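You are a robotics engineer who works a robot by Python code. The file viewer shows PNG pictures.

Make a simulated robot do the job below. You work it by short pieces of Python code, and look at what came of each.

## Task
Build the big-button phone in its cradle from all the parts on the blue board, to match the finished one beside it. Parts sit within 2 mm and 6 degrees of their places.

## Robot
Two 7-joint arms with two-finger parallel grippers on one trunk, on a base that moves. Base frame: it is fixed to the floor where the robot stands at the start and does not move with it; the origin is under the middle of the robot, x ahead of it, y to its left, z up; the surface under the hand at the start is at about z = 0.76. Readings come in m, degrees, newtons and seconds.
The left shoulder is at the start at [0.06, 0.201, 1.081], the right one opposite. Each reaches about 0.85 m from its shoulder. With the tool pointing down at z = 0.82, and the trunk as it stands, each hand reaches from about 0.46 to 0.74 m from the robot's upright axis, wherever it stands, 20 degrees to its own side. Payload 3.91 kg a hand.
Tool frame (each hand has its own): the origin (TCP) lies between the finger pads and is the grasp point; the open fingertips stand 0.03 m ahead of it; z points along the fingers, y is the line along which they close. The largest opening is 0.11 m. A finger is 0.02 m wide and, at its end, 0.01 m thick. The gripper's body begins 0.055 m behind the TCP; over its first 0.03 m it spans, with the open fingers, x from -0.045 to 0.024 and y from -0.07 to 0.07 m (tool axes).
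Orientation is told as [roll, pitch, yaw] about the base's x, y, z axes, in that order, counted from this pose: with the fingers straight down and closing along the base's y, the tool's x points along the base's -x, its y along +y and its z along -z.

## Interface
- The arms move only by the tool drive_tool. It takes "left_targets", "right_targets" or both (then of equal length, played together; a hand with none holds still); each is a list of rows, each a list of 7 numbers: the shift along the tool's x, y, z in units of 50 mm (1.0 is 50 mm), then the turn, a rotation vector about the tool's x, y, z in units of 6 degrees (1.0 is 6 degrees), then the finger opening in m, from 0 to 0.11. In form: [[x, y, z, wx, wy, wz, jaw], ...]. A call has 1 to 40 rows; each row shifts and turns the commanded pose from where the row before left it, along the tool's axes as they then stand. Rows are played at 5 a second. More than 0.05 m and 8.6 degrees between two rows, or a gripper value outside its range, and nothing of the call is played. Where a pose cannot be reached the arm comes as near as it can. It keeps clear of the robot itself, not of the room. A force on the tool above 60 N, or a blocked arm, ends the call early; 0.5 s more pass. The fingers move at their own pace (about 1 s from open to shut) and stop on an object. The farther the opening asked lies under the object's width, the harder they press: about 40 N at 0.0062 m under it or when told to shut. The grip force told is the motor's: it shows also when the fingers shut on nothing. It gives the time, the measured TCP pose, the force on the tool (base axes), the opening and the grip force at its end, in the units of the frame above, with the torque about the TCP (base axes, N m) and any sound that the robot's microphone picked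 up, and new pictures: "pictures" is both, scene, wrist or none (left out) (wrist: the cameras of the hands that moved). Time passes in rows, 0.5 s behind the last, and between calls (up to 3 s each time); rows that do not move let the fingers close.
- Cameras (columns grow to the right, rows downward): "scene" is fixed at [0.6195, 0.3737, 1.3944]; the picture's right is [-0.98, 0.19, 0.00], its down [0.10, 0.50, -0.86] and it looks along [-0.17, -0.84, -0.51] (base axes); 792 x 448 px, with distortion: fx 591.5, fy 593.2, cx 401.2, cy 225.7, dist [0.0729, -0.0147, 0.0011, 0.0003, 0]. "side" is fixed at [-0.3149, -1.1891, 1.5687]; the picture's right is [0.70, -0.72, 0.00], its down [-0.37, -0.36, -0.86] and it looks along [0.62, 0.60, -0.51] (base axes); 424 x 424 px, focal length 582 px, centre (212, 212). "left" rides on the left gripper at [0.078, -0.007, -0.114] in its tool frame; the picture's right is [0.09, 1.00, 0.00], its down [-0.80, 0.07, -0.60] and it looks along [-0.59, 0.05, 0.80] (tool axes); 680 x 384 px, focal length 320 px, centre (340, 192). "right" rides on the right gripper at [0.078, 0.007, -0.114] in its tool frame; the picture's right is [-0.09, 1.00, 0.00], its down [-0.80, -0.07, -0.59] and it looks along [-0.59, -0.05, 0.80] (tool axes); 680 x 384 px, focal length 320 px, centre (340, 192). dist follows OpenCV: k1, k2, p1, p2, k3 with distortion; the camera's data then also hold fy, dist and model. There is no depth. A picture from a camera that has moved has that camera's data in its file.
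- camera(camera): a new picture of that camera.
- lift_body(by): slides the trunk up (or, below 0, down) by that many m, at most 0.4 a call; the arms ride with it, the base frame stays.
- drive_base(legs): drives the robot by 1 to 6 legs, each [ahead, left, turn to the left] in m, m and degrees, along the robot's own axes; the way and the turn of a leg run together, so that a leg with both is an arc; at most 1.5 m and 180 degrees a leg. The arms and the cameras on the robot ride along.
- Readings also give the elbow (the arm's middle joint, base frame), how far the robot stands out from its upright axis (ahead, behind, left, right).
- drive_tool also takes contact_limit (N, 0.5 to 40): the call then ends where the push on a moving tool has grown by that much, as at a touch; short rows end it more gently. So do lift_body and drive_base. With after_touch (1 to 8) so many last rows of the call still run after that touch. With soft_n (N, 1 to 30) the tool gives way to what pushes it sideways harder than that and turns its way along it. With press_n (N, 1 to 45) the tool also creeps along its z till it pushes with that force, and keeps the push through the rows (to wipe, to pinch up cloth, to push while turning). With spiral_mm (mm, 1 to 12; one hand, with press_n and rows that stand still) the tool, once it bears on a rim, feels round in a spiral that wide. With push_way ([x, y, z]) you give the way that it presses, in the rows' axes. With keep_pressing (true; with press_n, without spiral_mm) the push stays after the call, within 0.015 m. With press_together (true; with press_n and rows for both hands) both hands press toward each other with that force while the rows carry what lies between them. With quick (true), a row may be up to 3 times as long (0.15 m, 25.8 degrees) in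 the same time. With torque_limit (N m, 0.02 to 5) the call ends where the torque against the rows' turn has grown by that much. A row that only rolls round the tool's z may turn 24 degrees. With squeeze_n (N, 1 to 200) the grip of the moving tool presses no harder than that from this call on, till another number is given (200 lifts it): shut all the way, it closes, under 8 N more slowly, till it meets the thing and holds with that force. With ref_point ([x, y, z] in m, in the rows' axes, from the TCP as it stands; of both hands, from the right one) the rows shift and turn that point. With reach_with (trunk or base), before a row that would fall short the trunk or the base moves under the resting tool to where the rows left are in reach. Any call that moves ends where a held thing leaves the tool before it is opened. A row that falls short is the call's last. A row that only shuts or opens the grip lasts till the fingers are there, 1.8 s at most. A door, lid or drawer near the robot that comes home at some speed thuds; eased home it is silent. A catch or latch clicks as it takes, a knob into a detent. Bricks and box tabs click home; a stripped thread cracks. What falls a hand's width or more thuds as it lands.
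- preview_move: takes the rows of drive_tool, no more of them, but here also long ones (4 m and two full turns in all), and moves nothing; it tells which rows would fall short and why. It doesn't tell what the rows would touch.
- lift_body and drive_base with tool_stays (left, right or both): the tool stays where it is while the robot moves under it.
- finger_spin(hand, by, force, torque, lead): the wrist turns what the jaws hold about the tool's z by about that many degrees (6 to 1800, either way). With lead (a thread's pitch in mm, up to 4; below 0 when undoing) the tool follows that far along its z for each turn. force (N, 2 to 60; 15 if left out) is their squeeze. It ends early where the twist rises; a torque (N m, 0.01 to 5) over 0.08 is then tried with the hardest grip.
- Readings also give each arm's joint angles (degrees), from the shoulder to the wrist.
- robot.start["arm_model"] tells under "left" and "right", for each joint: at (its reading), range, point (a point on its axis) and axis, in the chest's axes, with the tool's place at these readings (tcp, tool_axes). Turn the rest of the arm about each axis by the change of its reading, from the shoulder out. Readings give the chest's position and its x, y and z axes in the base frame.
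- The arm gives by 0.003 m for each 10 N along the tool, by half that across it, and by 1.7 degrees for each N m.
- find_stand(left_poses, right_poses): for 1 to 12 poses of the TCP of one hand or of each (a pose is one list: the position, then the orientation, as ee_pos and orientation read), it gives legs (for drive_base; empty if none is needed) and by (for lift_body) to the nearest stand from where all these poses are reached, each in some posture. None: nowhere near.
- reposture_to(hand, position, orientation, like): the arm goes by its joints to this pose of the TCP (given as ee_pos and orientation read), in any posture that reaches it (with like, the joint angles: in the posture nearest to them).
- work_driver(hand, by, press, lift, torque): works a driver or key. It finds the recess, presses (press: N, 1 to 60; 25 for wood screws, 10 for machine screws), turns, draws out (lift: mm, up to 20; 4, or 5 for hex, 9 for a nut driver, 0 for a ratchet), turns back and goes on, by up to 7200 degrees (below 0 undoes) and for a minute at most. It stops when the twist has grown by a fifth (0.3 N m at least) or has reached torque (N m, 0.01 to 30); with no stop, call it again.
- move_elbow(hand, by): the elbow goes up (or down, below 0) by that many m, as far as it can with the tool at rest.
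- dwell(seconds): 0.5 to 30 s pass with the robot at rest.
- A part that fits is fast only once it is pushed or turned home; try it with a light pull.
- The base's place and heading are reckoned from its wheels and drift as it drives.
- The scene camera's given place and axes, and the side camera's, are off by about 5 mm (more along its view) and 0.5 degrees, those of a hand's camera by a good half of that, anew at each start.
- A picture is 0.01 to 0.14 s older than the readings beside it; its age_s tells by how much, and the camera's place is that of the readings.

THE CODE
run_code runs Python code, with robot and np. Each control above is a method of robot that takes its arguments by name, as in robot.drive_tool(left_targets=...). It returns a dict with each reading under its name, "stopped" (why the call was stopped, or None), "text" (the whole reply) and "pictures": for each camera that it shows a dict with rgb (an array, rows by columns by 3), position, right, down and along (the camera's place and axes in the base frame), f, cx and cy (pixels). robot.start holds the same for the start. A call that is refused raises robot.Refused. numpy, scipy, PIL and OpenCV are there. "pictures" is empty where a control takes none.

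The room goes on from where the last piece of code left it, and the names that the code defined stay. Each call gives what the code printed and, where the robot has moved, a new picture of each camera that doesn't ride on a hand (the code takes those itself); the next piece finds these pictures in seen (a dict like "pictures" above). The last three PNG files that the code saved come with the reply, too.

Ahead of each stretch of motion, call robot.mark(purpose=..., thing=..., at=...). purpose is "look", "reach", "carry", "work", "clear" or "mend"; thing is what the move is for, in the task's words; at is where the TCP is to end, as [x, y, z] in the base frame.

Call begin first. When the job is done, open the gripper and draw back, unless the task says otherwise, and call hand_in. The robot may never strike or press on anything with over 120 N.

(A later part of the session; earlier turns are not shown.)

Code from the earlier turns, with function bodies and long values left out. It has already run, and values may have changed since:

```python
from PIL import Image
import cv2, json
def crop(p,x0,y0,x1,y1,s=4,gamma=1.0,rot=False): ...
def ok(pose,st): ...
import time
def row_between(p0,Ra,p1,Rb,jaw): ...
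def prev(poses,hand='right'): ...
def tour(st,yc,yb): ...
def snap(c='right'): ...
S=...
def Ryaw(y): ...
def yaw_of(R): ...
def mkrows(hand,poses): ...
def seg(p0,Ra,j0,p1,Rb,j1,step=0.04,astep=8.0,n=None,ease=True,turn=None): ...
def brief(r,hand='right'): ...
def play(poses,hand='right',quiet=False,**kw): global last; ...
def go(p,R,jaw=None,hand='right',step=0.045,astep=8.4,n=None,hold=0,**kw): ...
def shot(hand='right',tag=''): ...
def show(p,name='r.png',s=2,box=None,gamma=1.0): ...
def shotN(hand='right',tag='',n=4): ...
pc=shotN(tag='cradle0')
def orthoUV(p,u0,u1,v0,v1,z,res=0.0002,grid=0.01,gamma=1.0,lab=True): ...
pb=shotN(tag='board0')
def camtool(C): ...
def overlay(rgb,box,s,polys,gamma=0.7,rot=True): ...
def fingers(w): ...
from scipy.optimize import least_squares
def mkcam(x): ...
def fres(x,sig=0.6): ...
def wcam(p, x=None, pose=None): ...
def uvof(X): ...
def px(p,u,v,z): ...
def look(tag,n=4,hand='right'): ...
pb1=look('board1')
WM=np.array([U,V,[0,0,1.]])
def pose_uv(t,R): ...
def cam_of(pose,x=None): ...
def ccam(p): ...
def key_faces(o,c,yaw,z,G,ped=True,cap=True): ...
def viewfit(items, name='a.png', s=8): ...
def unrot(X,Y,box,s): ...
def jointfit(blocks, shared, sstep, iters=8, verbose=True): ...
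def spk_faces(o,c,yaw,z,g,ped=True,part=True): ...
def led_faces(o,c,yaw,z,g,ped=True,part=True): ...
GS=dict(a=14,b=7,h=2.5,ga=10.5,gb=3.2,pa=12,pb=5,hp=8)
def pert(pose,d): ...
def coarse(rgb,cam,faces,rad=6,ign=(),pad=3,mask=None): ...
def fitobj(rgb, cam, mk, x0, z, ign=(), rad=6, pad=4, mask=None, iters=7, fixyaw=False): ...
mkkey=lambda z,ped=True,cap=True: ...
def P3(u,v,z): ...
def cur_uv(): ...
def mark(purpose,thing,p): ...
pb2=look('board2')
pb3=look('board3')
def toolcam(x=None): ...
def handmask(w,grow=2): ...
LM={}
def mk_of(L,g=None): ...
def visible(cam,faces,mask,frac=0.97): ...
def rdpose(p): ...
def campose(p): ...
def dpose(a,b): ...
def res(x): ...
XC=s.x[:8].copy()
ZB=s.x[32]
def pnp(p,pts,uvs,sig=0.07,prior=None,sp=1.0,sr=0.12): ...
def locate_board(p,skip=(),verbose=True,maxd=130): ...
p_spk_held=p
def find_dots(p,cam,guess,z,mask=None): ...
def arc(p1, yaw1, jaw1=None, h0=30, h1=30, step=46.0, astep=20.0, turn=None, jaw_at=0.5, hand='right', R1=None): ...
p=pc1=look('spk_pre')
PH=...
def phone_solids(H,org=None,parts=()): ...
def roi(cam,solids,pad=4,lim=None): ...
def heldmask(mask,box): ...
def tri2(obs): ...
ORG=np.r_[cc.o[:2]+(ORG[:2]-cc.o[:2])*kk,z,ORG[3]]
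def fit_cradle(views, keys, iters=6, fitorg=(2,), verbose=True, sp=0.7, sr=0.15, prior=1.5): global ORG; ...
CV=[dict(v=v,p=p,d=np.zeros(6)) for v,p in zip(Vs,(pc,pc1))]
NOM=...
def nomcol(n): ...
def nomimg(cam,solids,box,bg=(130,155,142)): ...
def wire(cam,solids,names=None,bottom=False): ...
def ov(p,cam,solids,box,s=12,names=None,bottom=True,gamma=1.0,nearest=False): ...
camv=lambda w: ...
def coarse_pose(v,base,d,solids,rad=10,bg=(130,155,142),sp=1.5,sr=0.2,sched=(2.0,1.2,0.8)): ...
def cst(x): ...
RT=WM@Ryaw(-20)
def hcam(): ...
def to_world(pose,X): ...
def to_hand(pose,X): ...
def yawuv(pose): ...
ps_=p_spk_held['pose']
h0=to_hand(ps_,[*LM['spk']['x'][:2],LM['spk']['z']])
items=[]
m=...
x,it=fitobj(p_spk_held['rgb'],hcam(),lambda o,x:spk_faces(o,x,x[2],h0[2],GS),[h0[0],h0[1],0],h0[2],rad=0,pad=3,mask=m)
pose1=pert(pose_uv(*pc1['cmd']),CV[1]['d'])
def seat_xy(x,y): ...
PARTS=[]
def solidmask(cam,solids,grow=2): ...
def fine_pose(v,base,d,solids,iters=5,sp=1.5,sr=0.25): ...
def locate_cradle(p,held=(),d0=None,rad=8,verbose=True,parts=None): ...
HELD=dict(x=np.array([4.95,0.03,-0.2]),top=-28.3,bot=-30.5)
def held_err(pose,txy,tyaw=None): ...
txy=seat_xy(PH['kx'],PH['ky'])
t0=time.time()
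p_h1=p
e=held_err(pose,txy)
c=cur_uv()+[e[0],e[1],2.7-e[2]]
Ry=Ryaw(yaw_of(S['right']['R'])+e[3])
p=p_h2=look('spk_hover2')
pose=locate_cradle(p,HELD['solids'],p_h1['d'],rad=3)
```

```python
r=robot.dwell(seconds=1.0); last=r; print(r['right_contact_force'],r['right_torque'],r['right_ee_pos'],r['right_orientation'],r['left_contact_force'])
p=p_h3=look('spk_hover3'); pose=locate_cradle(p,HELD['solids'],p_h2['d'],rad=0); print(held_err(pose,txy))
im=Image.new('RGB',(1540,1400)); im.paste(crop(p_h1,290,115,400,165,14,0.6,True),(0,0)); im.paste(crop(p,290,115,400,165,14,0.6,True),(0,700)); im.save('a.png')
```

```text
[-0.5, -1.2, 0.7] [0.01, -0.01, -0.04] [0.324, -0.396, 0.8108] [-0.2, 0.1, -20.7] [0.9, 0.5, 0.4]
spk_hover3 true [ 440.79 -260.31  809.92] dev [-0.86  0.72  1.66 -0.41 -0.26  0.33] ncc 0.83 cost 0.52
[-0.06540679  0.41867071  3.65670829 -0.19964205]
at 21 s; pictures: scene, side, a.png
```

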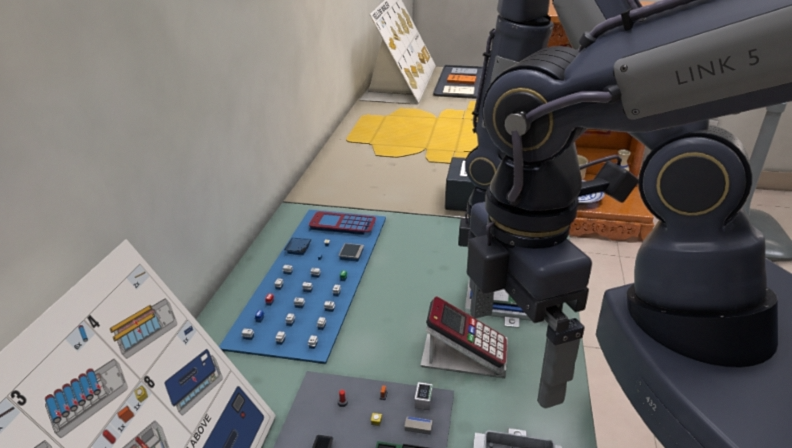

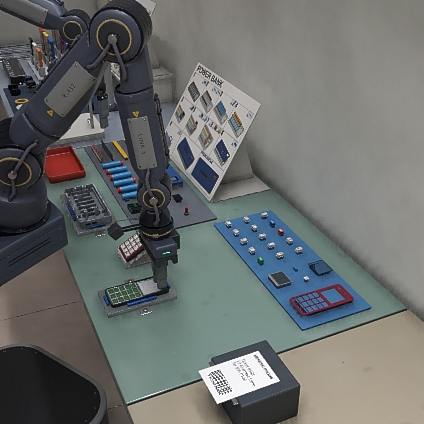

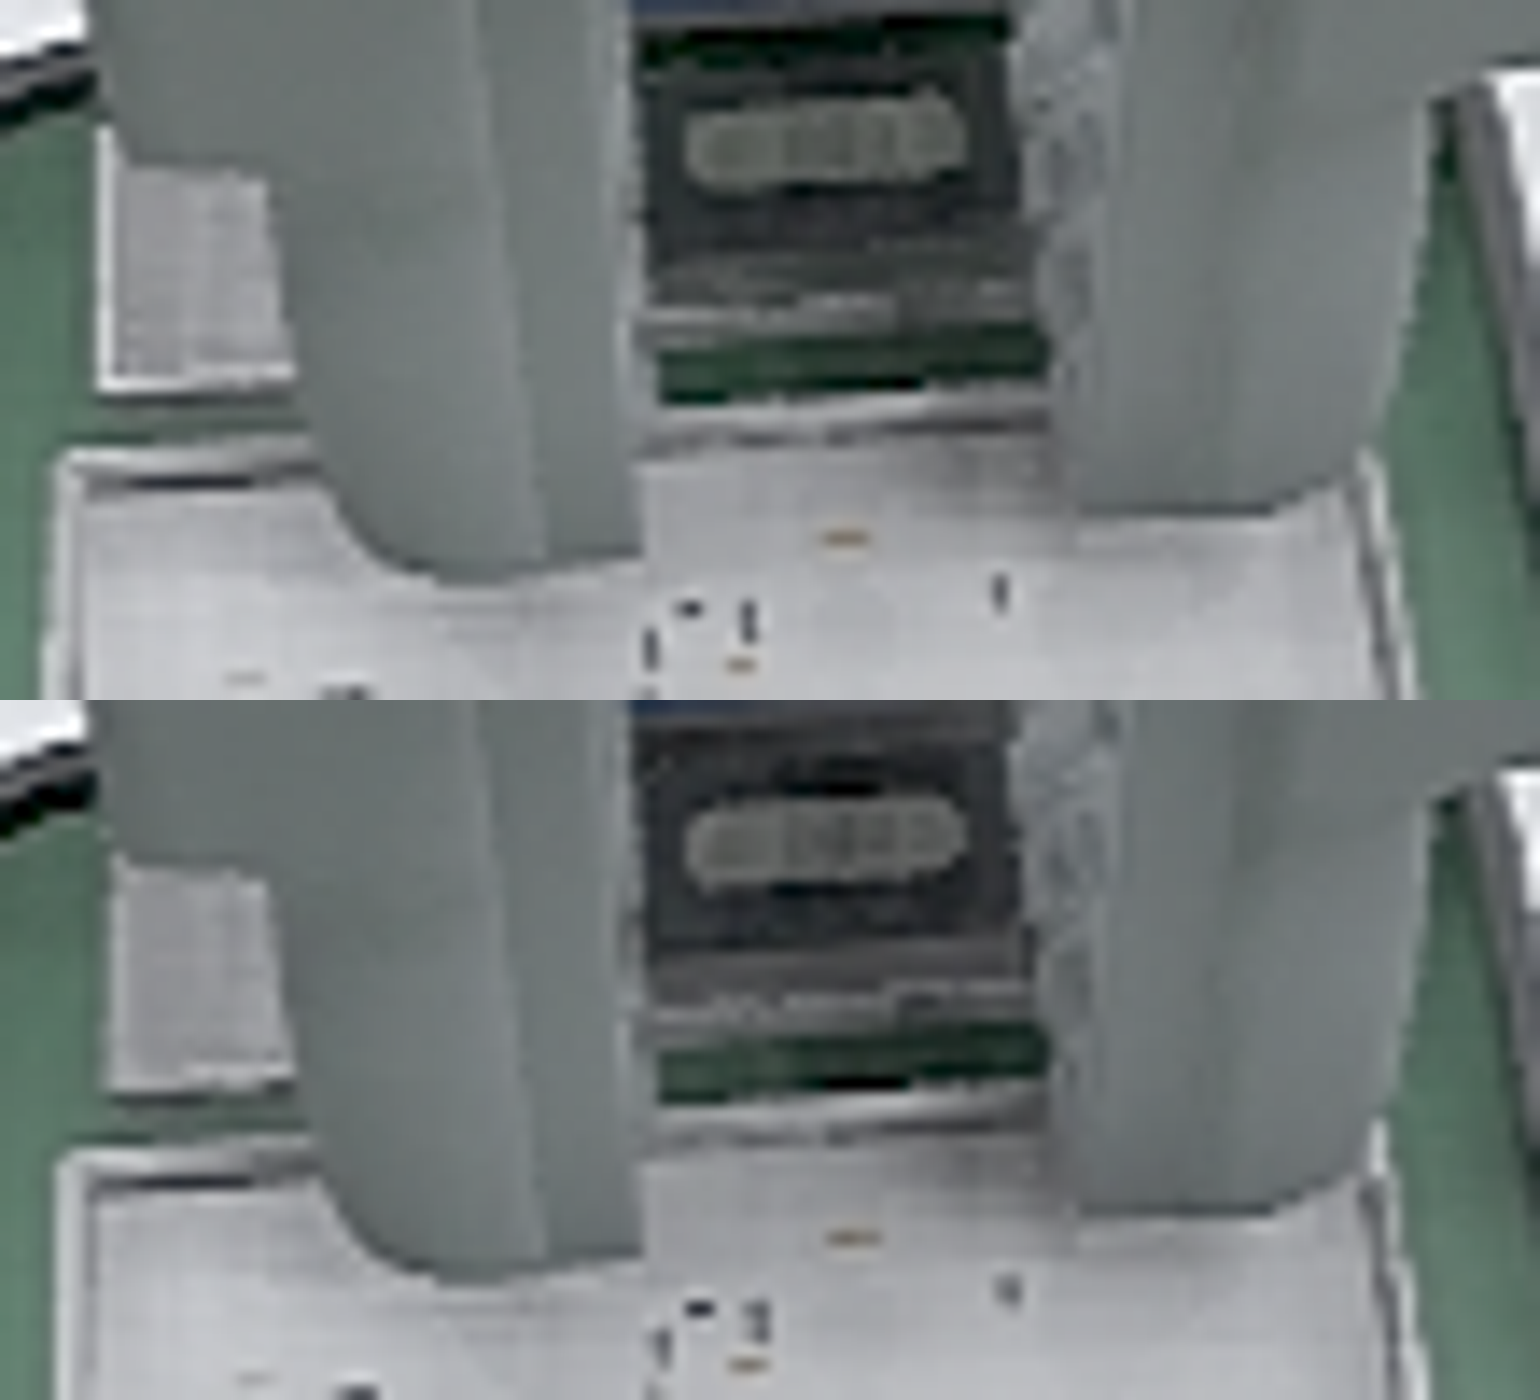

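```python
def shift_grads(v,cam,solids):
    im=render(cam,solids,v.box,v.ids); n=len(v.ids)+1; out=[]
    lut=np.arange(256)
    for k,i in v.ids.items():
        if '*' in k and k.replace('*','') in v.ids: lut[i]=v.ids[k.replace('*','')]
    im=lut[im].astype(np.int32)
    def pnt(a):
        cov=np.bincount((v.cell*n+a).ravel(),minlength=v.h*v.w*n).reshape(v.h,v.w,n).astype(np.float32)[...,:v.K]/S2**2
        return v.psf(np.ascontiguousarray(v.until(v.til(cov)@v.C)))[...,0]
    pad=np.pad(im,2,mode='edge')
    gx=(pnt(pad[2:-2,:-4])-pnt(pad[2:-2,4:]))/(4/S2); gy=(pnt(pad[:-4,2:-2])-pnt(pad[4:,2:-2]))/(4/S2)
    return gx,gy   # change of the picture when the model moves by +1 px
def fine_pose(v,base,d,solids,iters=8,sp=1.5,sr=0.25,zref=None,info=False):
    d=np.array(d,float); pw=np.r_[[1/sp**2]*3,[1/sr**2]*3]; S0=25.**2
    yy,xx=np.mgrid[v.box[1]:v.box[3],v.box[0]:v.box[2]]+0.5
    for it in range(iters):
        cam=cam_of(pert(base,d)); c=v.fitcol(cam,solids); gx,gy=shift_grads(v,cam,solids)
        X=cam.back(np.stack([xx,yy],-1),ORG[2] if zref is None else zref); uv0=cam.proj(X); J=[]
        for k in range(6):
            du=(cam_of(pert(base,d+np.eye(6)[k]*0.01)).proj(X)-uv0)/0.01; J.append(gx*du[...,0]+gy*du[...,1])
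        J=v.project_out(np.stack(J,-1)[:,:,None,:]); m=v.W>0
        Jw=(J[m][:,0]*np.sqrt(v.W[m])[:,None]).astype(float); r_=v.E[m][:,0]*np.sqrt(v.W[m])
        A=Jw.T@Jw/S0+np.diag(pw); dd=np.linalg.solve(A,Jw.T@r_/S0-pw*d); d=d+1.3*dd
        if info: print(it,round(c,4),d.round(2))
        if np.abs(dd[:3]).max()<0.01 and np.abs(dd[3:]).max()<0.008: break
    v.cov=np.linalg.inv(A)
    return d,c
for p in (pc,pc1,p_h1,p_h2,p_h3):
    v=p['view'] if 'view' in p else CV[0 if p is pc else 1]['v']; d0=p['d'] if 'd' in p else CV[0 if p is pc else 1]['d']
    t0=time.time(); d,c=fine_pose(v,pose_uv(*p['cmd']),d0,phone_solids(PH),iters=12,info=p is p_h2); p['d']=d; p['view']=v; p['pose']=pert(pose_uv(*p['cmd']),d)
    print(p['tag'],d.round(2),round(c,3),held_err(p['pose'],txy).round(2),'read',dpose(rdpose(p),pose_uv(*p['cmd'])).round(2),'cam',dpose(campose(p),pose_uv(*p['cmd'])).round(2),round(time.time()-t0,1))
print(np.sqrt(np.diag(v.cov)))
```

```text
cradle0 [-0.22  0.4  -0.03 -0.26 -0.16 -0.06] 0.478 [66.    1.58 58.7  -0.7 ] read [-1.3   0.12  0.3  -0.1   0.2  -0.2 ] cam [-0.69 -1.48  0.25 -0.11  0.2  -0.24] 2.4
spk_pre [-0.65  1.99  0.07 -0.45  0.03 -0.08] 0.487 [ 2.67 -1.61 17.78  0.32] read [-1.6   1.77  1.1  -0.3   0.21 -0.2 ] cam [-2.53 -0.01  0.22 -0.42  0.25 -0.21] 1.6
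spk_hover [-0.77  1.22  0.64 -0.55  0.01  0.12] 0.53 [ 0.06  0.75  3.84 -0.2 ] read [-1.73  0.04  1.61 -0.2   0.1  -0.02] cam [-1.89 -0.49  0.73 -0.35  0.25 -0.04] 3.5
0 0.5053 [-0.71  0.68  1.59 -0.6  -0.15  0.28]
1 0.5141 [-0.7   0.68  1.59 -0.59 -0.14  0.29]
2 0.5079 [-0.69  0.68  1.57 -0.59 -0.11  0.29]
3 0.5096 [-0.68  0.68  1.56 -0.6  -0.09  0.28]
4 0.5175 [-0.67  0.67  1.57 -0.57 -0.08  0.29]
5 0.5105 [-0.66  0.67  1.55 -0.58 -0.06  0.29]
6 0.5122 [-0.67  0.65  1.57 -0.55 -0.08  0.29]
7 0.5089 [-0.66  0.66  1.56 -0.57 -0.06  0.29]
8 0.5123 [-0.66  0.65  1.56 -0.55 -0.06  0.29]
9 0.5085 [-0.65  0.66  1.55 -0.57 -0.05  0.29]
10 0.5116 [-0.67  0.65  1.57 -0.54 -0.07  0.3 ]
11 0.5083 [-0.66  0.66  1.56 -0.56 -0.06  0.29]
spk_hover2 [-0.66  0.66  1.56 -0.56 -0.06  0.29] 0.508 [-0.16  0.57  3.54 -0.16] read [-1.68 -0.46  2.54 -0.2   0.1   0.19] cam [-1.85 -0.85  2.03 -0.39  0.2   0.11] 3.7
spk_hover3 [-0.75  0.74  1.56 -0.45 -0.03  0.31] 0.518 [-0.06  0.43  3.54 -0.17] read [-1.75 -0.27  2.54 -0.2   0.1   0.19] cam [-1.89 -0.7   2.02 -0.37  0.2   0.13] 4.4
[0.01825348 0.02514499 0.0218528  0.0365453  0.03157115 0.00893038]
at 21 s; pictures: none, as the robot has not moved
```

```python
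def feel(dz,lat=(0,0),step=0.3,limit=2.0,hand='right',**kw):
    s=S[hand]; c0=cur_uv(); R=s['R'].copy(); n=int(np.ceil(abs(dz)/step)); lat=np.array(lat,float)
    pts=[c0+np.r_[lat*min(1,i/2),dz*i/n] for i in range(1,n+1)]
    z0=last[hand+'_ee_pos'][2]*1000
    r=play([(P3(*q),R,s['jaw']) for q in pts],contact_limit=limit,**kw)
    if r['stopped']:
        import re
        m=re.search(r'row (\d+)',r['stopped']); k=int(m.group(1)) if m else n
        q=pts[min(k,n)-1].copy(); q[2]=r[hand+'_ee_pos'][2]*1000-RDZ
        S[hand].update(p=P3(*q),R=R)
    return r
RDZ=1.0
r=feel(-3.0,(0,0.6))
p=p_h4=look('spk_touch'); pose=locate_cradle(p,HELD['solids'],p_h3['d'],rad=3); print(held_err(pose,txy))
crop(p,290,115,400,165,14,0.6,True).save('a.png')
```

```text
t 21.8 pos [ 0.3237 -0.395   0.811 ] err mm [-2.2  0.8  5.7] ori [-0.2, 0.1, -20.7] F [0.3, 0.1, 0.2] w 0.0134 g 6.8 | stop: stopped in row 3 (right hand): the force on the tool changed by as much as was asked; the commanded pose now lies on the row's line, as far along as the tool got ["right joints allow a turn about the tool's z of: [270.0, -210.0]", "stopped in row 3 (right hand): the force on the tool changed by as much as was asked; the commanded pose now lies on the row's line, as far along as the tool got"]
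spk_touch true [ 440.73 -259.94  809.53] dev [-0.92  0.49 -0.47  0.19 -0.02  0.27] ncc 0.76 cost 0.56
[ 0.11648051 -0.26854181  3.23882623 -0.14026156]
at 22 s; pictures: scene, side, a.png
```

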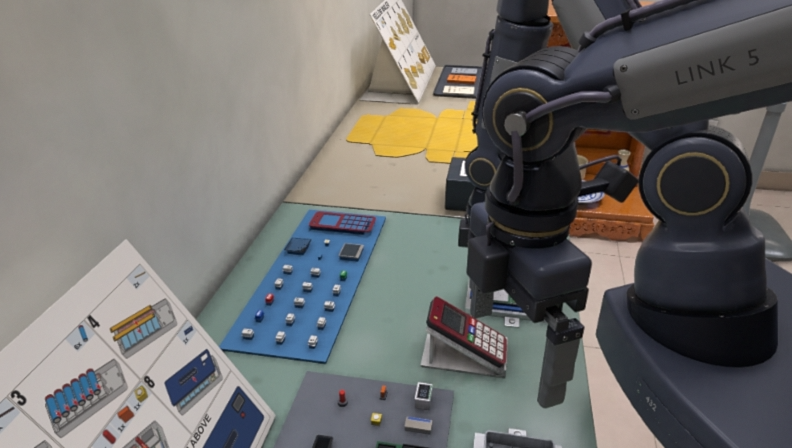

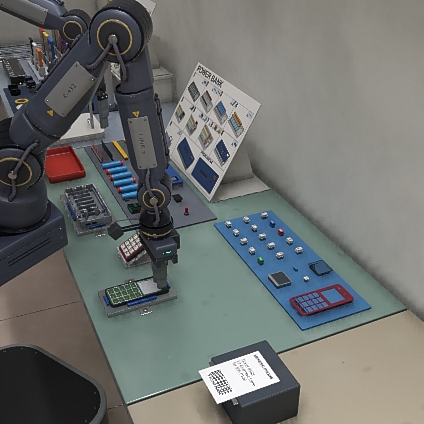

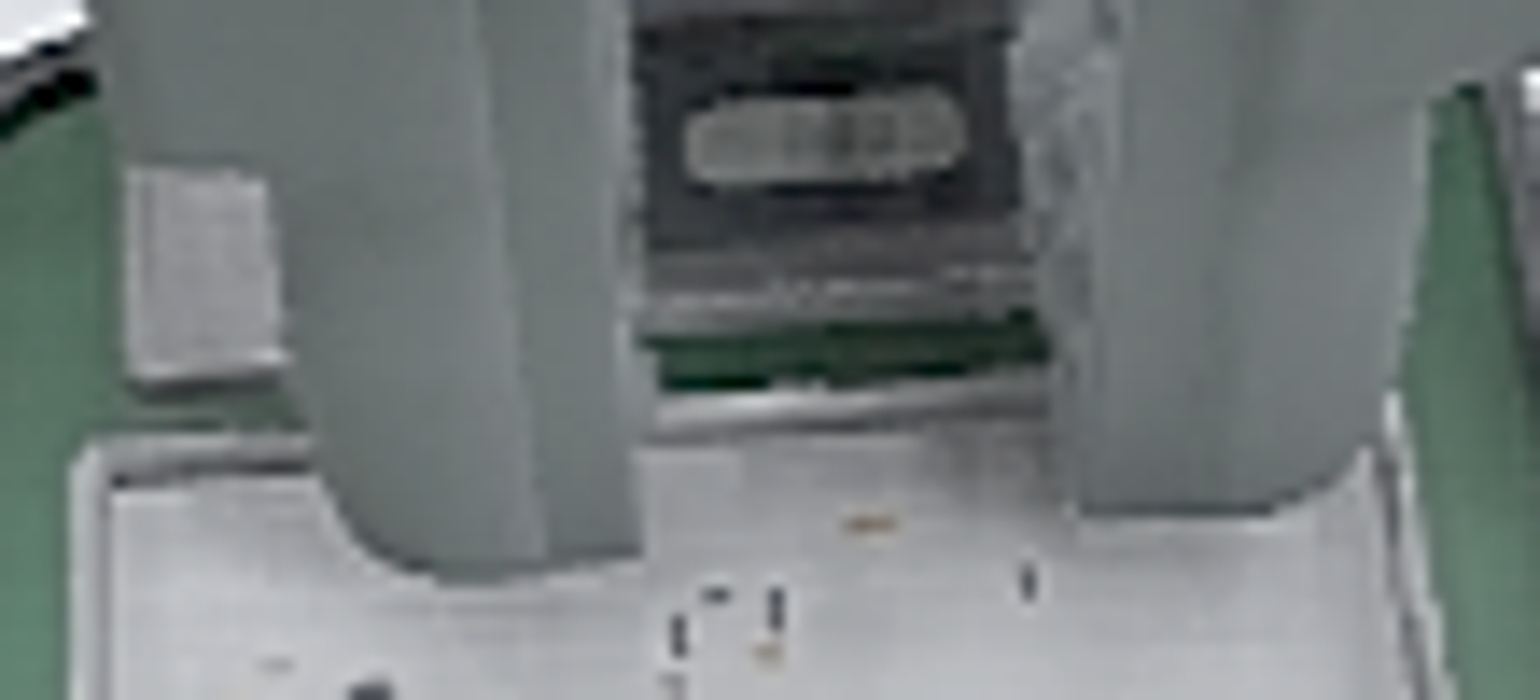

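```python
CO=dict(u=731.5,v=-452.,yaw=-1.0,z=775.6,L=129.,W=59.3,r=8.,t=1.5,hsk=3.5,pu=12.4,pv=17.35,ha=15.2,hb=10.4,kx=-28.0,wx=27.6,wL=36.5,wW=42.5,lx=55.7,ly=15.8,ll=5.5,sx=55.7,sy=-3.9,sL=2.0,sW=11.)
def cover_solids(C,ped=True):
    c=[C['u'],C['v']]; yw=C['yaw']; R_=lambda a,b,x=0,y=0,r=0: place(rect(a,b,r,5)+[x,y],c,yw)
    holes=[R_(C['hb'],C['ha'],C['kx']+(2-i)*C['pu'],(1-j)*C['pv']) for i in range(5) for j in range(3)]
    holes+=[R_(C['wL'],C['wW'],C['wx']),R_(C['ll'],C['ll'],C['lx'],C['ly']),R_(C['sL'],C['sW'],C['sx'],C['sy'])]
    out=[solid(R_(C['L'],C['W'],0,0,C['r']),C['z']-C['t'],C['z'],'cov',holes,yw),
         solid(R_(C['L'],C['W'],0,0,C['r']),C['z']-C['hsk'],C['z']-C['t'],'cov',[R_(C['L']-3,C['W']-3,0,0,C['r']-1.5)],yw)]
    return out
cam=cam_of(pb1['pose'])
ov(pb1,cam,cover_solids(CO),(20,0,220,240),6,None,False).save('a.png')
cam=cam_of(pb['pose'])
ov(pb,cam,cover_solids(CO),(20,0,220,200),6,None,False).save('b.png')
```

```text
at 22 s; pictures: a.png, b.png
```

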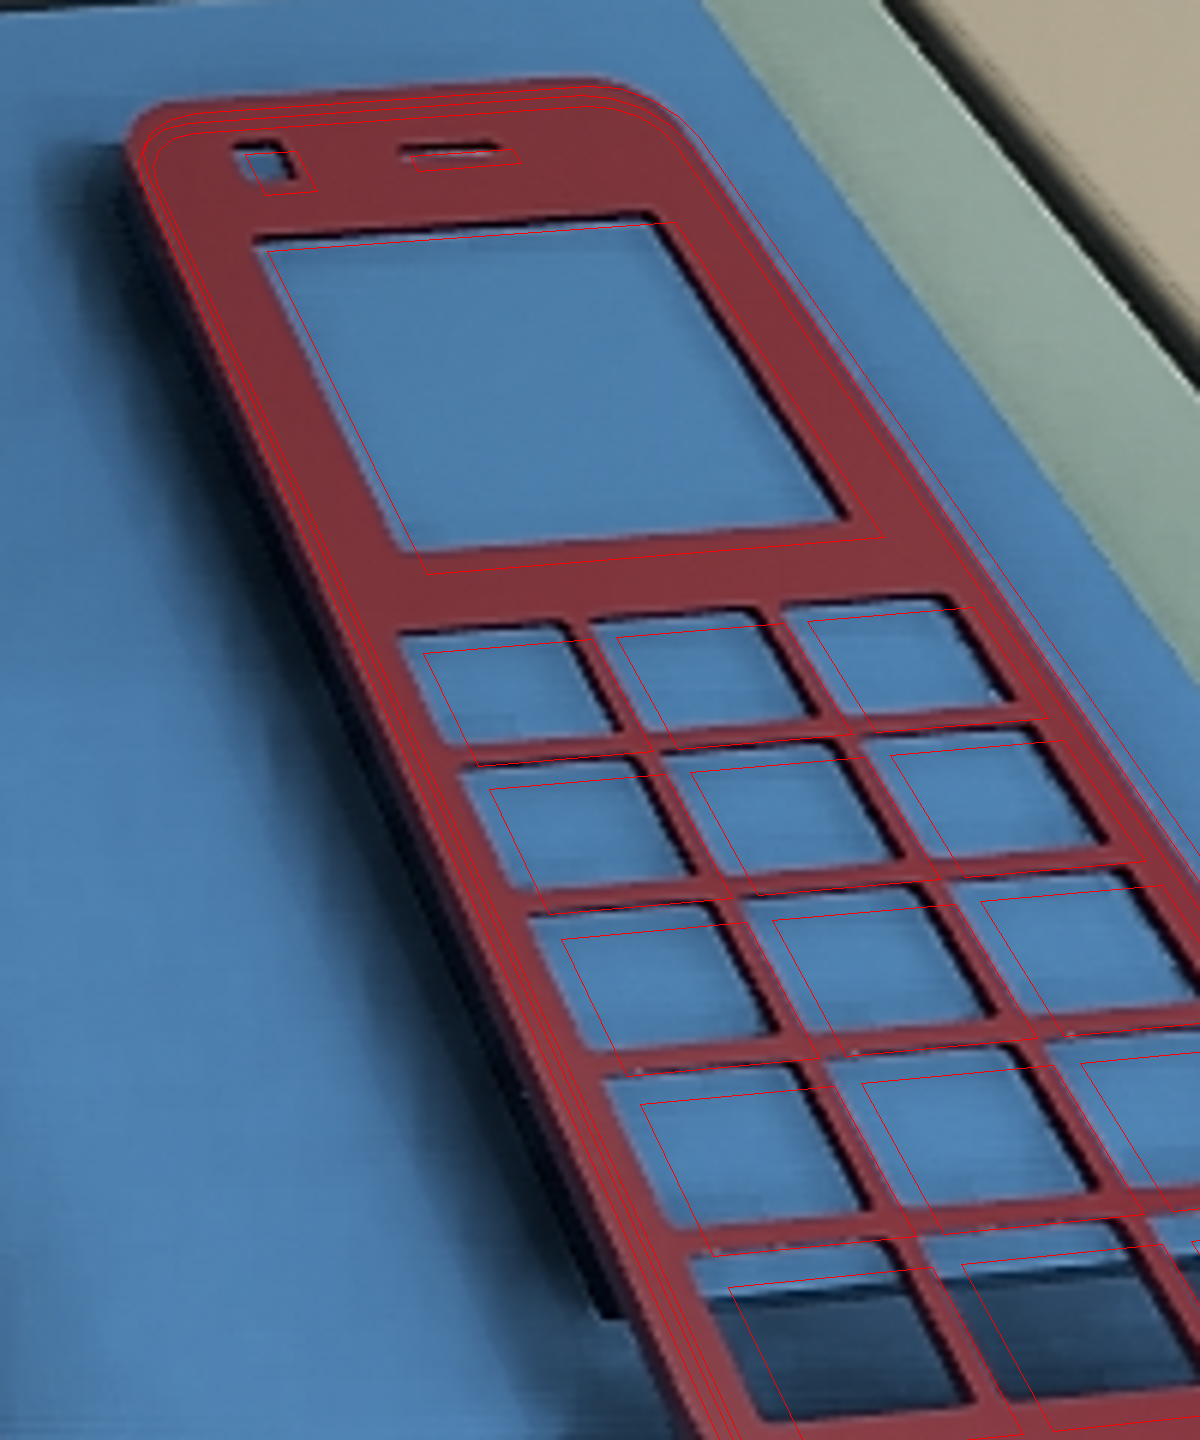

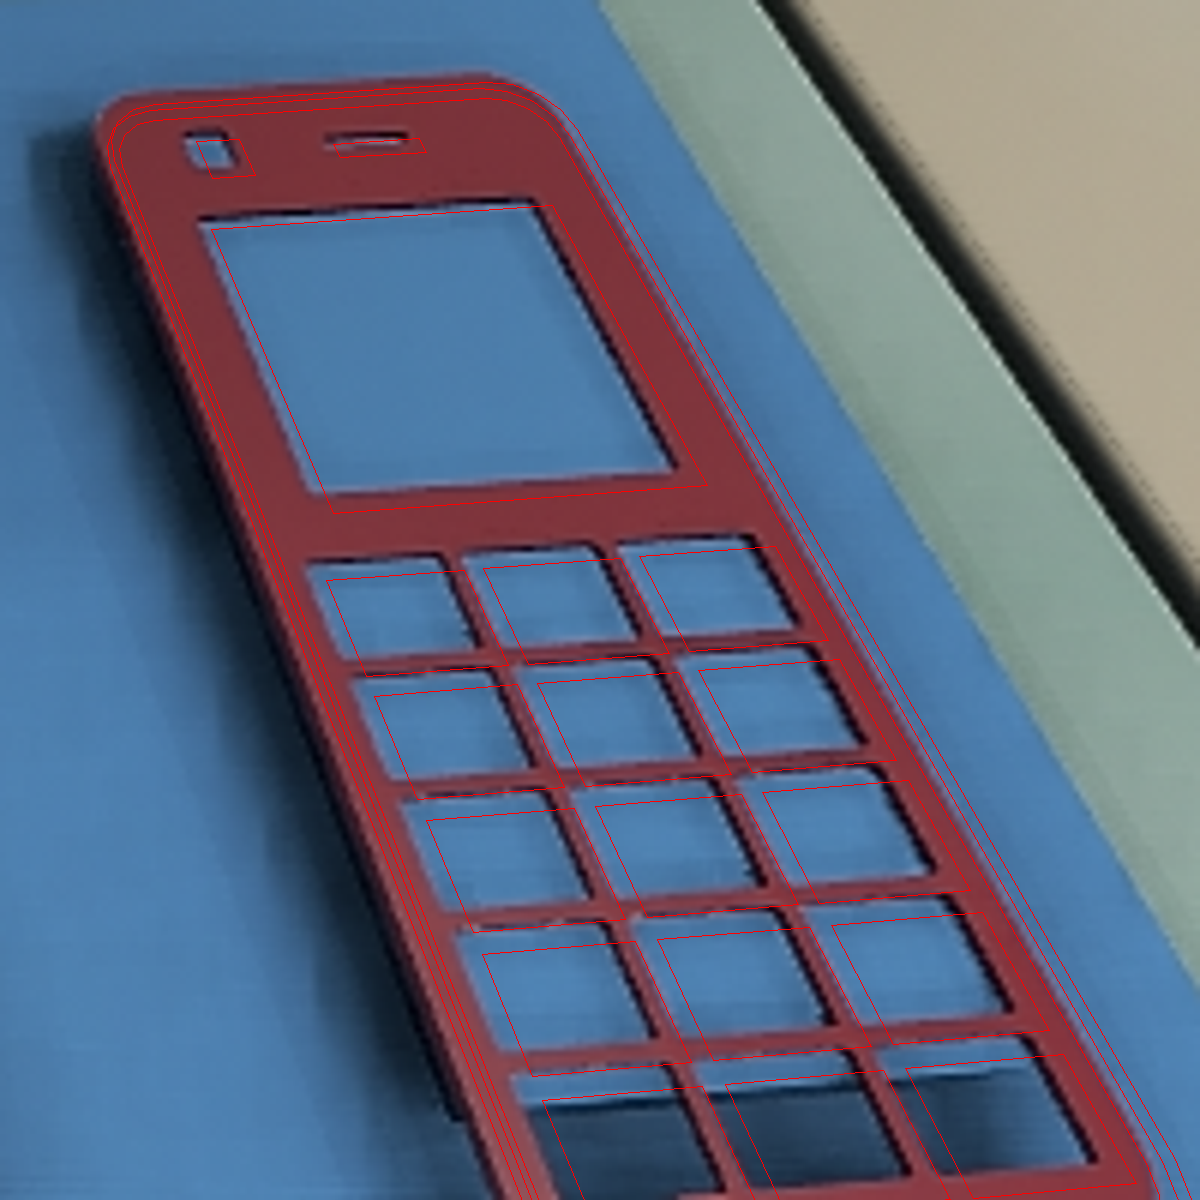

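```python
NOM['blk']=((75,125,175),(15,25,40))
CO.update(u=733.1,v=-450.7,L=127.5,W=58.6,pu=12.3,pv=17.2,hsk=2.0,t=1.3,ha=15.0,hb=10.2,kx=-27.6,wx=27.4,wL=36,wW=42,lx=55,sx=55,bx0=-49.,bx1=50.,bW=50.)
def cover_scene(C):
    blk=solid(place(rect(C['bx1']-C['bx0'],C['bW'])+[(C['bx1']+C['bx0'])/2,0],[C['u'],C['v']],C['yaw']),ZB,C['z']-C['hsk']-0.01,'blk',(),C['yaw'])
    return [blk]+cover_solids(C)
def obs_normal(p,base,d,sig=0.06):
    ks=[k for k in p['obs'] if k in LM]; pts=np.array([[*LM[k]['x'][:2],LM[k]['z']] for k in ks]); uv=np.array([p['obs'][k] for k in ks])
    f=lambda d:((uv-cam_of(pert(base,d)).proj(pts))/sig).ravel(); r0=f(d)
    J=np.stack([(r0-f(d+np.eye(6)[k]*0.01))/0.01 for k in range(6)],1); return J.T@J,J.T@r0
def fit_generic(views,Pd,keys,scene,iters=8,sp=0.8,sr=0.2,prior=3.,verbose=True,steps=None):
    P0_=dict(Pd); ns=len(keys); n=ns+6*len(views); S0=40.**2; steps=[(steps or {}).get(k,0.25) for k in keys]
    for it in range(iters):
        Hh=np.zeros((n,n)); g=np.zeros(n); cost=[]
        for i,w in enumerate(views):
            base=pose_uv(*w['p']['cmd'])
            def fn(x):
                H=dict(Pd); H.update(zip(keys,x[:ns])); return cam_of(pert(base,x[ns:])),scene(H)
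            x=np.r_[[Pd[k] for k in keys],w['d']]
            cost.append(round(w['v'].fitcol(*fn(x)),3)); A,b=w['v'].normal(fn,x,steps+[0.25]*3+[0.1]*3)
            idx=list(range(ns))+list(range(ns+6*i,ns+6*i+6)); Hh[np.ix_(idx,idx)]+=A/S0; g[idx]+=b/S0; ip=idx[ns:]
            pw=np.r_[[1/sp**2]*3,[1/sr**2]*3]; Hh[ip,ip]+=pw; g[ip]-=pw*w['d']
            if w['p'].get('obs'): A,b=obs_normal(w['p'],base,w['d']); Hh[np.ix_(ip,ip)]+=A; g[ip]+=b
        for j,k in enumerate(keys): Hh[j,j]+=1/prior**2; g[j]-=(Pd[k]-P0_[k])/prior**2
        d=np.linalg.solve(Hh+1e-4*np.eye(n),g); d*=1.3*min(1,1.0/np.abs(d).max())
        for j,k in enumerate(keys): Pd[k]+=d[j]
        for i,w in enumerate(views): w['d']=w['d']+d[ns+6*i:ns+6*i+6]
        if verbose: print(it,cost,[round(float(Pd[k]),2) for k in keys[:7]])
VB=[]
for p in (pb,pb1,pb2,pb3):
    base=pose_uv(*p['cmd']); VB.append(dict(p=p,d=dpose(p['pose'],base),v=View(p['rgb'],roi(cam_of(p['pose']),cover_solids(CO),8),handmask(p['w']))))
fit_generic(VB,CO,['u','v','yaw','pu','pv'],cover_scene,iters=5,steps=dict(yaw=0.2,pu=0.1,pv=0.15))
ov(pb1,cam_of(pert(pose_uv(*pb1['cmd']),VB[1]['d'])),cover_solids(CO)[:1],(20,0,220,240),6,None,False).save('a.png')
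```

```text
0 [0.426, 0.435, 0.464, 0.497] [733.13, -450.57, -0.99, 12.31, 17.25]
1 [0.365, 0.406, 0.437, 0.463] [733.15, -450.48, -1.04, 12.33, 17.26]
2 [0.346, 0.383, 0.416, 0.444] [733.16, -450.4, -1.04, 12.35, 17.26]
3 [0.334, 0.364, 0.402, 0.438] [733.18, -450.33, -1.05, 12.36, 17.25]
4 [0.327, 0.36, 0.397, 0.427] [733.21, -450.25, -1.04, 12.36, 17.24]
at 22 s; pictures: a.png
```

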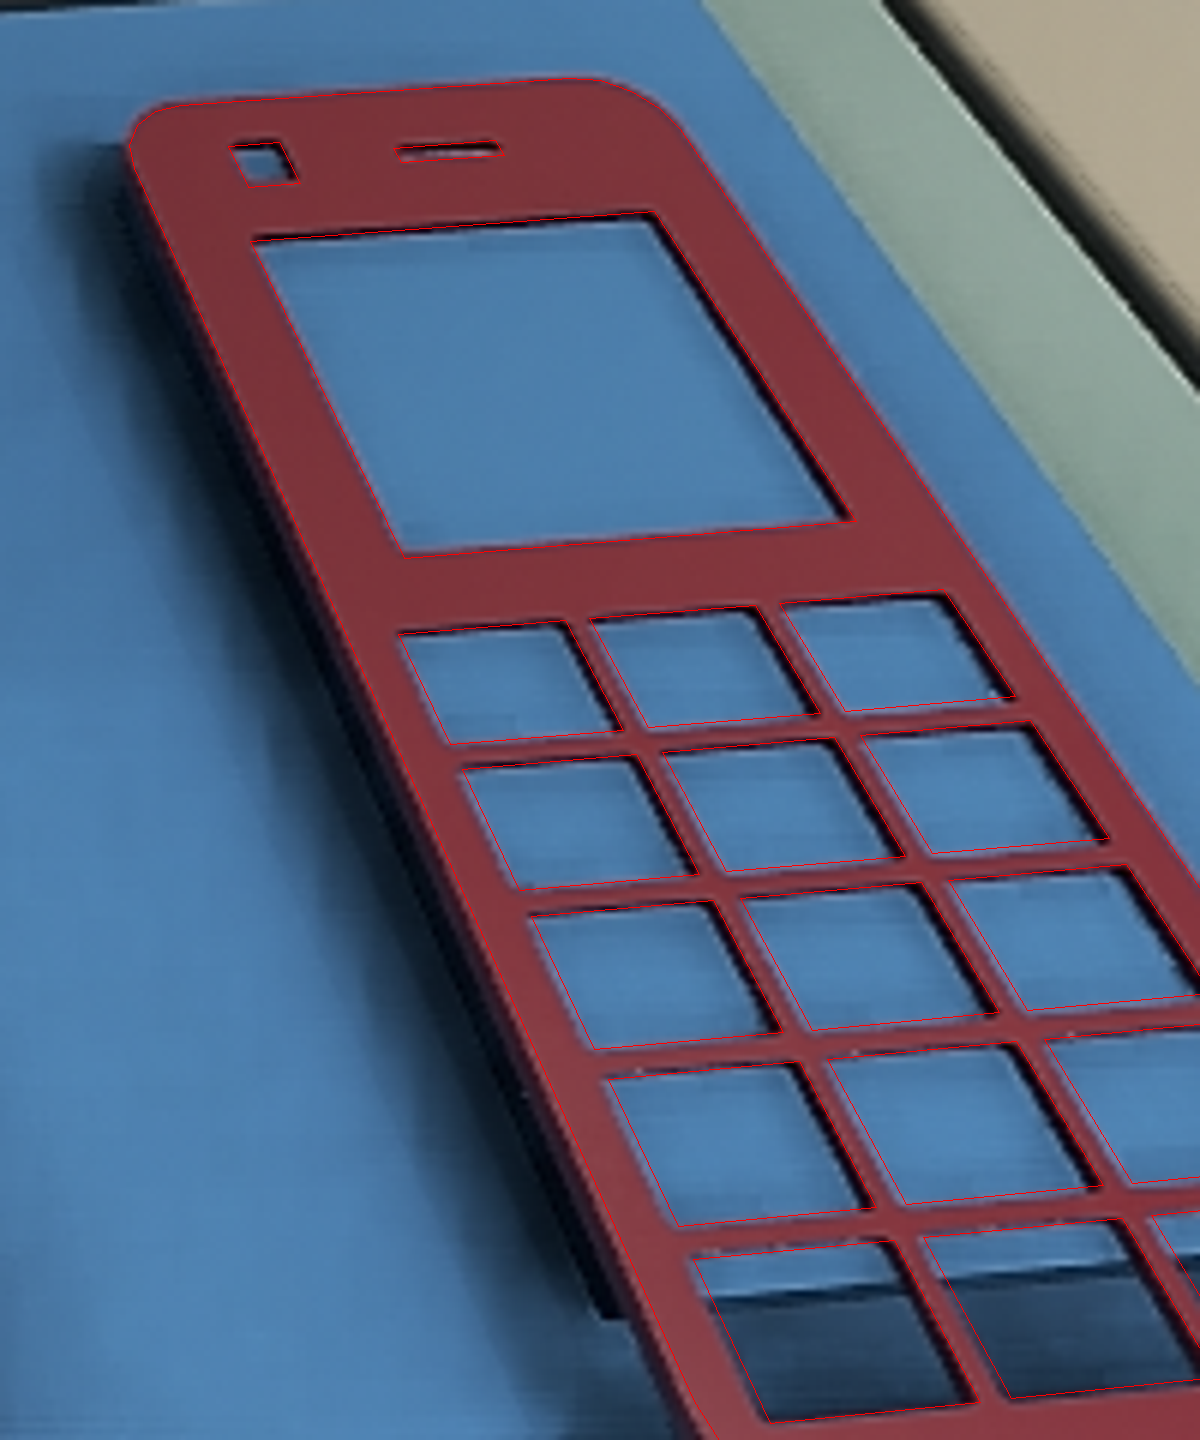

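```python
def hole_faces(o,x,z,a,b,t):
    top=place(rect(b,a),x,x[2]); k=(o[2]-z)/(o[2]-z+t); bot=o[:2]+(top-o[:2])*k
    c=top.mean(0); ar,inter=cv2.intersectConvexConvex((top-c).astype(np.float32),(bot-c).astype(np.float32))
    return flat(top,z,'w')+flat(inter[:,0].astype(float)+c,z,'fl')
HB=[]
for w in VB:
    p=w['p']; cam=cam_of(p['pose']); mask=handmask(p['w'])
    for i in range(4):
        for j in range(3):
            c=place(np.array([[CO['kx']+(2-i)*CO['pu'],(1-j)*CO['pv']]]),[CO['u'],CO['v']],CO['yaw'])[0]
            fn=lambda x,s,cam=cam:(cam,hole_faces(cam.o,[x[0],x[1],CO['yaw']],CO['z'],*s))
            if not visible(cam,fn(c,[15,10.2,1.3])[1],mask,0.999): continue
            b=dict(p=p,k=('h',i,j),x=c,step=np.array([0.15,0.15]),fn=fn,cam=cam); b['patch']=Patch(p['rgb'],*fn(c,[15,10.2,1.3]),pad=2); HB.append(b)
sh=jointfit(HB,[15,10.2,1.3],0.15,iters=10,verbose=False); print(sh,len(HB))
for b in HB: b['p'].setdefault('hobs',{})[b['k']]=b['cam'].proj([*b['x'],CO['z']])
ims=[pb,pb1,pb2,pb3]; names=list(LM); N=len(ims)
def res(x):
    xc=x[:8]; D=x[8:8+6*N].reshape(-1,6); zb,dk,ds,dl,dc,cu,cv_,cy,pu,pv=x[8+6*N:18+6*N]; pts=x[18+6*N:].reshape(-1,2)
    out=list(fres(xc,0.4))+list(xc[:3]/3)+list(xc[3:6]/0.3)+[xc[6]/0.5,xc[7]/0.5]
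    for p,d in zip(ims,D):
        cam=cam_of(pert(pose_uv(*p['cmd']),d),xc)
        for k,uv in p['obs'].items():
            z=zb+{'key':dk,'spk':ds,'led':dl}[LM[k]['kind']]
            out+=list((cam.proj([*pts[names.index(k)],z])-uv)/0.06)
        for (_,i,j),uv in p['hobs'].items():
            c=place(np.array([[(2-i)*pu,(1-j)*pv]]),[cu,cv_],cy)[0]; out+=list((cam.proj([*c,zb+dc])-uv)/0.08)
        out+=list(d[:3]/0.7)+list(d[3:]/0.2)
    out+=[(dk-13.6)/0.3,(ds-10.3)/0.4,(dl-9.9)/0.3,(794+D[3,2]-30-zb)/0.1]
    return np.array(out)
x0=np.r_[XC,np.zeros(6*N),764,13.6,10.3,9.9,11,705.5,-449.8,-1,12.35,17.25,np.array([LM[k]['x'][:2] for k in names]).ravel()]
s=least_squares(res,x0); sd=np.sqrt(np.diag(np.linalg.inv(s.jac.T@s.jac)))
print('xc',s.x[:8].round(2),sd[:8].round(2)); print(s.x[8:32].reshape(-1,6).round(2)); print(s.x[32:42].round(3),sd[32:42].round(3)); print(2*s.cost,len(s.fun)-len(x0))
viewfit([(b['patch'],*b['fn'](b['x'],sh)) for b in HB[12:16]],'a.png',7)
```

```text
[15.45901707 10.5322726   1.38869081] 42
xc [-2.32 -0.86  3.09 -0.06 -0.31  0.16 -0.53  0.6 ] [0.38 0.48 0.49 0.14 0.11 0.1  0.07 0.15]
[[ 0.46  0.09 -0.22 -0.11 -0.02 -0.21]
 [-0.26  0.91 -0.46 -0.03  0.14  0.07]
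 [ 0.36 -0.86  0.11  0.09 -0.11  0.07]
 [-0.55 -0.14  0.57 -0.05 -0.14  0.08]]
[ 764.563   13.522   10.253    9.969   12.084  705.242 -449.137   -1.566   12.32    17.256] [0.383 0.238 0.251 0.243 0.368 0.489 0.728 0.137 0.058 0.101]
50.8568188896834 136
at 22 s; pictures: a.png
```

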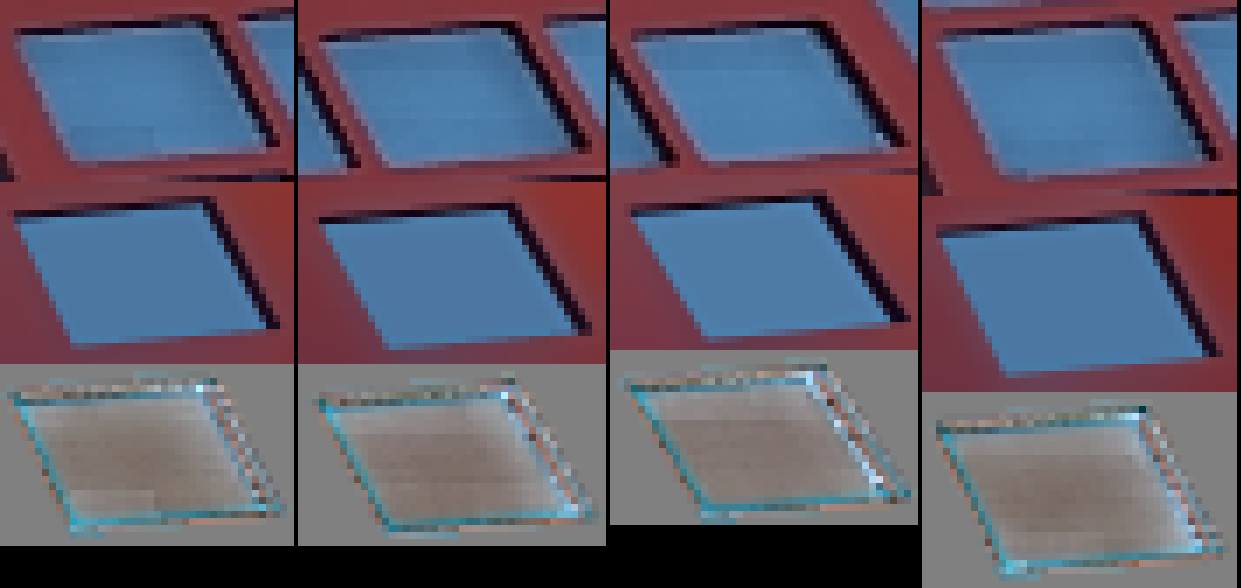

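```python
XC=s.x[:8].copy(); ZB=s.x[32]
for i,k in enumerate(names):
    LM[k]['x'][:2]=s.x[42:].reshape(-1,2)[i]; LM[k]['z']=ZB+{'key':s.x[33],'spk':s.x[34],'led':s.x[35]}[LM[k]['kind']]
for p,d in zip(ims,s.x[8:32].reshape(-1,6)): p['pose']=pert(pose_uv(*p['cmd']),d)
COV_BA=s.x[36:42].copy()
locate_board(p_spk_held,skip=('spk',))
h0=to_hand(p_spk_held['pose'],[*LM['spk']['x'][:2],LM['spk']['z']]); print(h0)
gr=lambda o,x:flat(place(rect(GS['gb'],GS['ga'],GS['gb']/2-0.01),x,x[2]),h0[2]+0.05,'g')
for p in (p_spk_held,p_h1,p_h4):
    x,it=fitobj(p['rgb'],hcam(),gr,[h0[0],0,0],h0[2],rad=2,pad=2,mask=handmask(p['w'],0)); print(x)
HELD.update(x=np.r_[x[:2],-0.2],top=h0[2],bot=h0[2]-2.2)
def rescale(k,ref):
    global ORG
    for n in PH: PH[n]*=k
    ORG[:3]=ref+(ORG[:3]-ref)*k
rescale(12.335/12.5,cam_of(p_h1['pose']).o); print(ORG)
CP=[pc,pc1,p_h1,p_h2,p_h4]
for p in CP:
    base=pose_uv(*p['cmd']); so=phone_solids(PH)
    d,n=coarse_pose(p['view'],base,p['d'] if p is not p_h4 else p_h2['d']*[1,1,0,1,1,1],so,rad=4,sched=(1.5,0.8))
    d,c=fine_pose(p['view'],base,d,so,iters=10); p['d']=d; p['pose']=pert(base,d)
    print(p['tag'],d.round(2),round(c,3),held_err(p['pose'],seat_xy(PH['kx'],PH['ky'])).round(2))
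def heldwire(H): return [(hcam().proj(np.c_[np.vstack([s['poly'],s['poly'][:1]]),np.full(len(s['poly'])+1,z)]),col) for s in H['solids'] for z,col in ((s['z1'],(255,255,0)),(s['z0'],(0,255,0)))]
HELD['solids']=[solid(place(rect(6.3,13.8),HELD['x'],0),HELD['bot'],HELD['top'],'spk')]
overlay(p_h4['rgb'],(310,125,375,170),24,wire(cam_of(p_h4['pose']),phone_solids(PH),('seat',),False)+heldwire(HELD),0.5).save('a.png')
```

```text
spk_held true [ 741.67 -328.36  803.07] dev [-0.3  -0.1   0.6  -0.38 -0.    0.11] res {'0': 0.04, '*': 0.03, 'led': 0.02}
[  5.0291935    0.3858296  -28.25260538]
[ 4.95544917  0.09588897 -0.12578674]
[ 5.06945883  0.06986911 -1.78187894]
[ 5.11391374  0.07876221 -1.38974737]
[ 361.65292266 -254.76974669  777.70740149   -0.96      ]
cradle0 [ 0.66  0.35 -0.74 -0.13 -0.1  -0.  ] 0.478 [63.92  1.61 56.11 -0.76]
spk_pre [-0.61  1.86 -0.08 -0.32  0.1  -0.03] 0.485 [ 1.43 -1.5  15.75  0.27]
spk_hover [-0.73  1.12  0.65 -0.38  0.13  0.19] 0.52 [-1.15  0.81  1.97 -0.27]
spk_hover2 [-0.65  0.56  1.6  -0.43  0.01  0.35] 0.512 [-1.36  0.64  1.7  -0.21]
spk_touch [-0.89  0.39 -0.48  0.36  0.05  0.33] 0.561 [-1.1  -0.21  1.36 -0.2 ]
at 22 s; pictures: a.png
```

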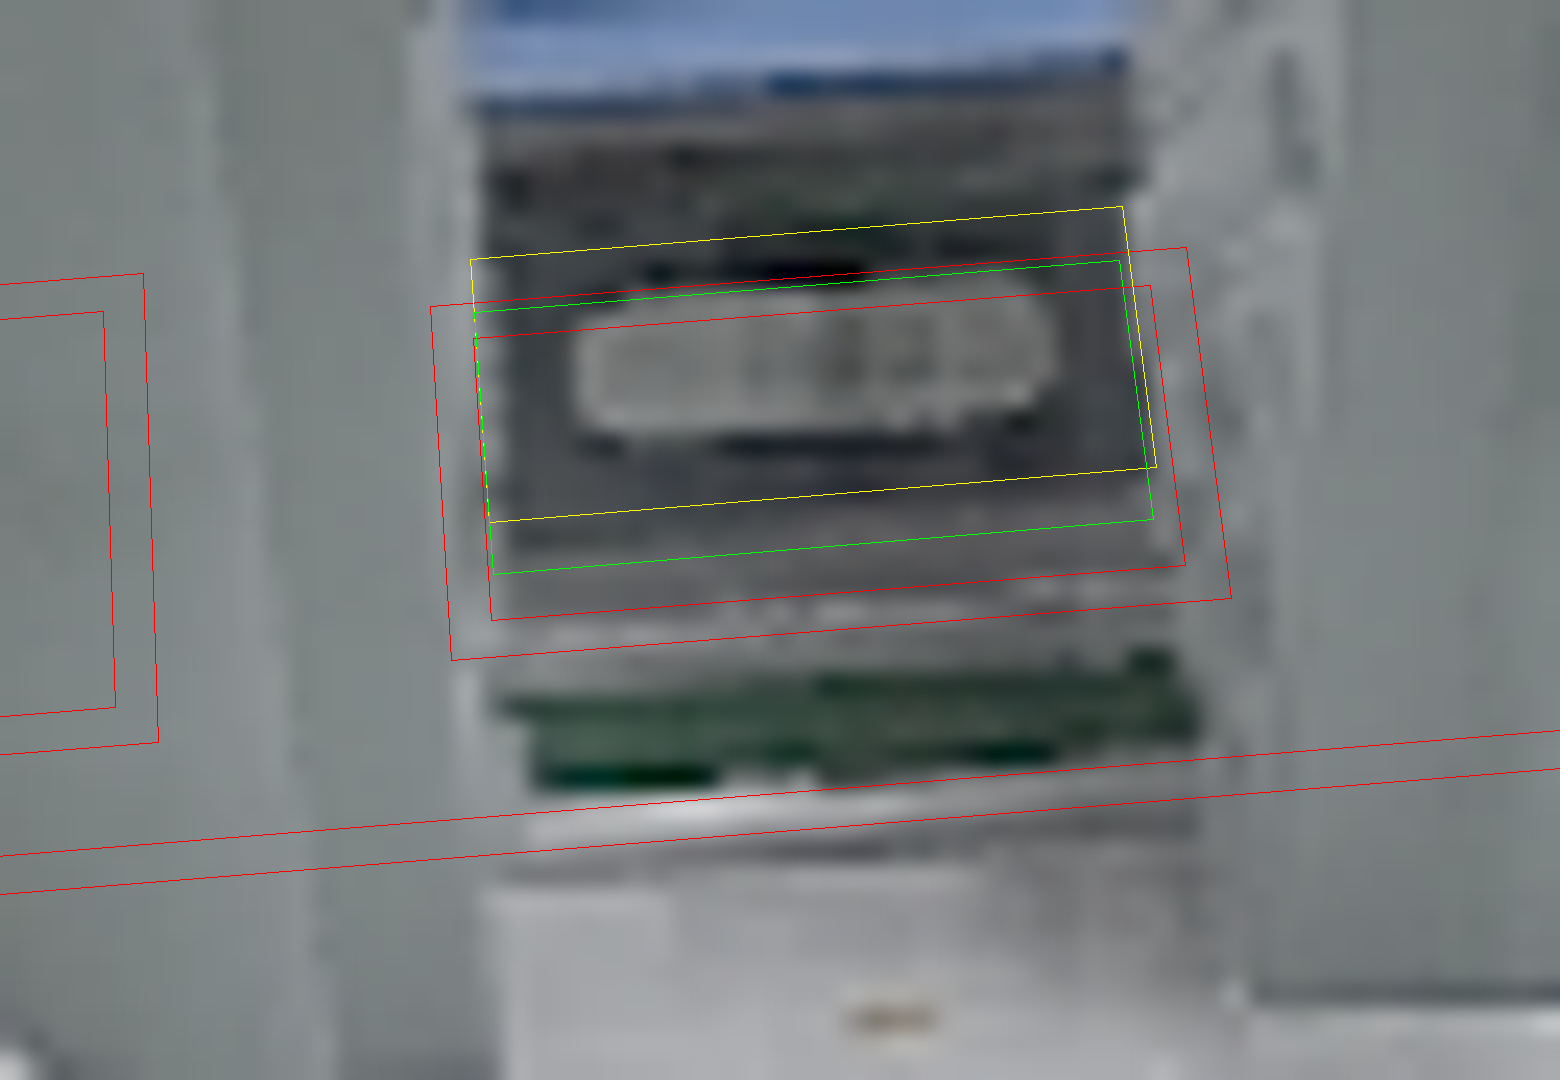

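```python
txy=seat_xy(PH['kx'],PH['ky'])
p=p_h5=look('spk_touch2'); pose=locate_cradle(p,HELD['solids'],p_h4['d'],rad=3); print(held_err(pose,txy))
print(np.abs(p['rgb'].astype(float)-p_h4['rgb']).mean(),dpose(campose(p),pose_uv(*p['cmd'])).round(2),dpose(campose(p_h4),pose_uv(*p['cmd'])).round(2))
Image.fromarray(np.vstack([p['view'].picture(2),p_h2['view'].picture(2)]) if p['view'].picture(2).shape[1]==p_h2['view'].picture(2).shape[1] else p['view'].picture(2)).save('a.png')
a=np.clip(128+3*(p['rgb'].astype(float)-p_h3['rgb']),0,255).astype(np.uint8); show({'rgb':a},'b.png')
```

```text
spk_touch2 true [ 440.77 -260.05  809.52] dev [-0.88  0.39 -0.48  0.36  0.07  0.33] ncc 0.83 cost 0.58
[-1.10194217 -0.20282243  1.35781489 -0.19640265]
0.449063010620915 [-1.21 -1.13 -1.08 -0.32  0.31  0.27] [-1.21 -1.13 -1.08 -0.32  0.31  0.27]
at 22 s; pictures: b.png
```

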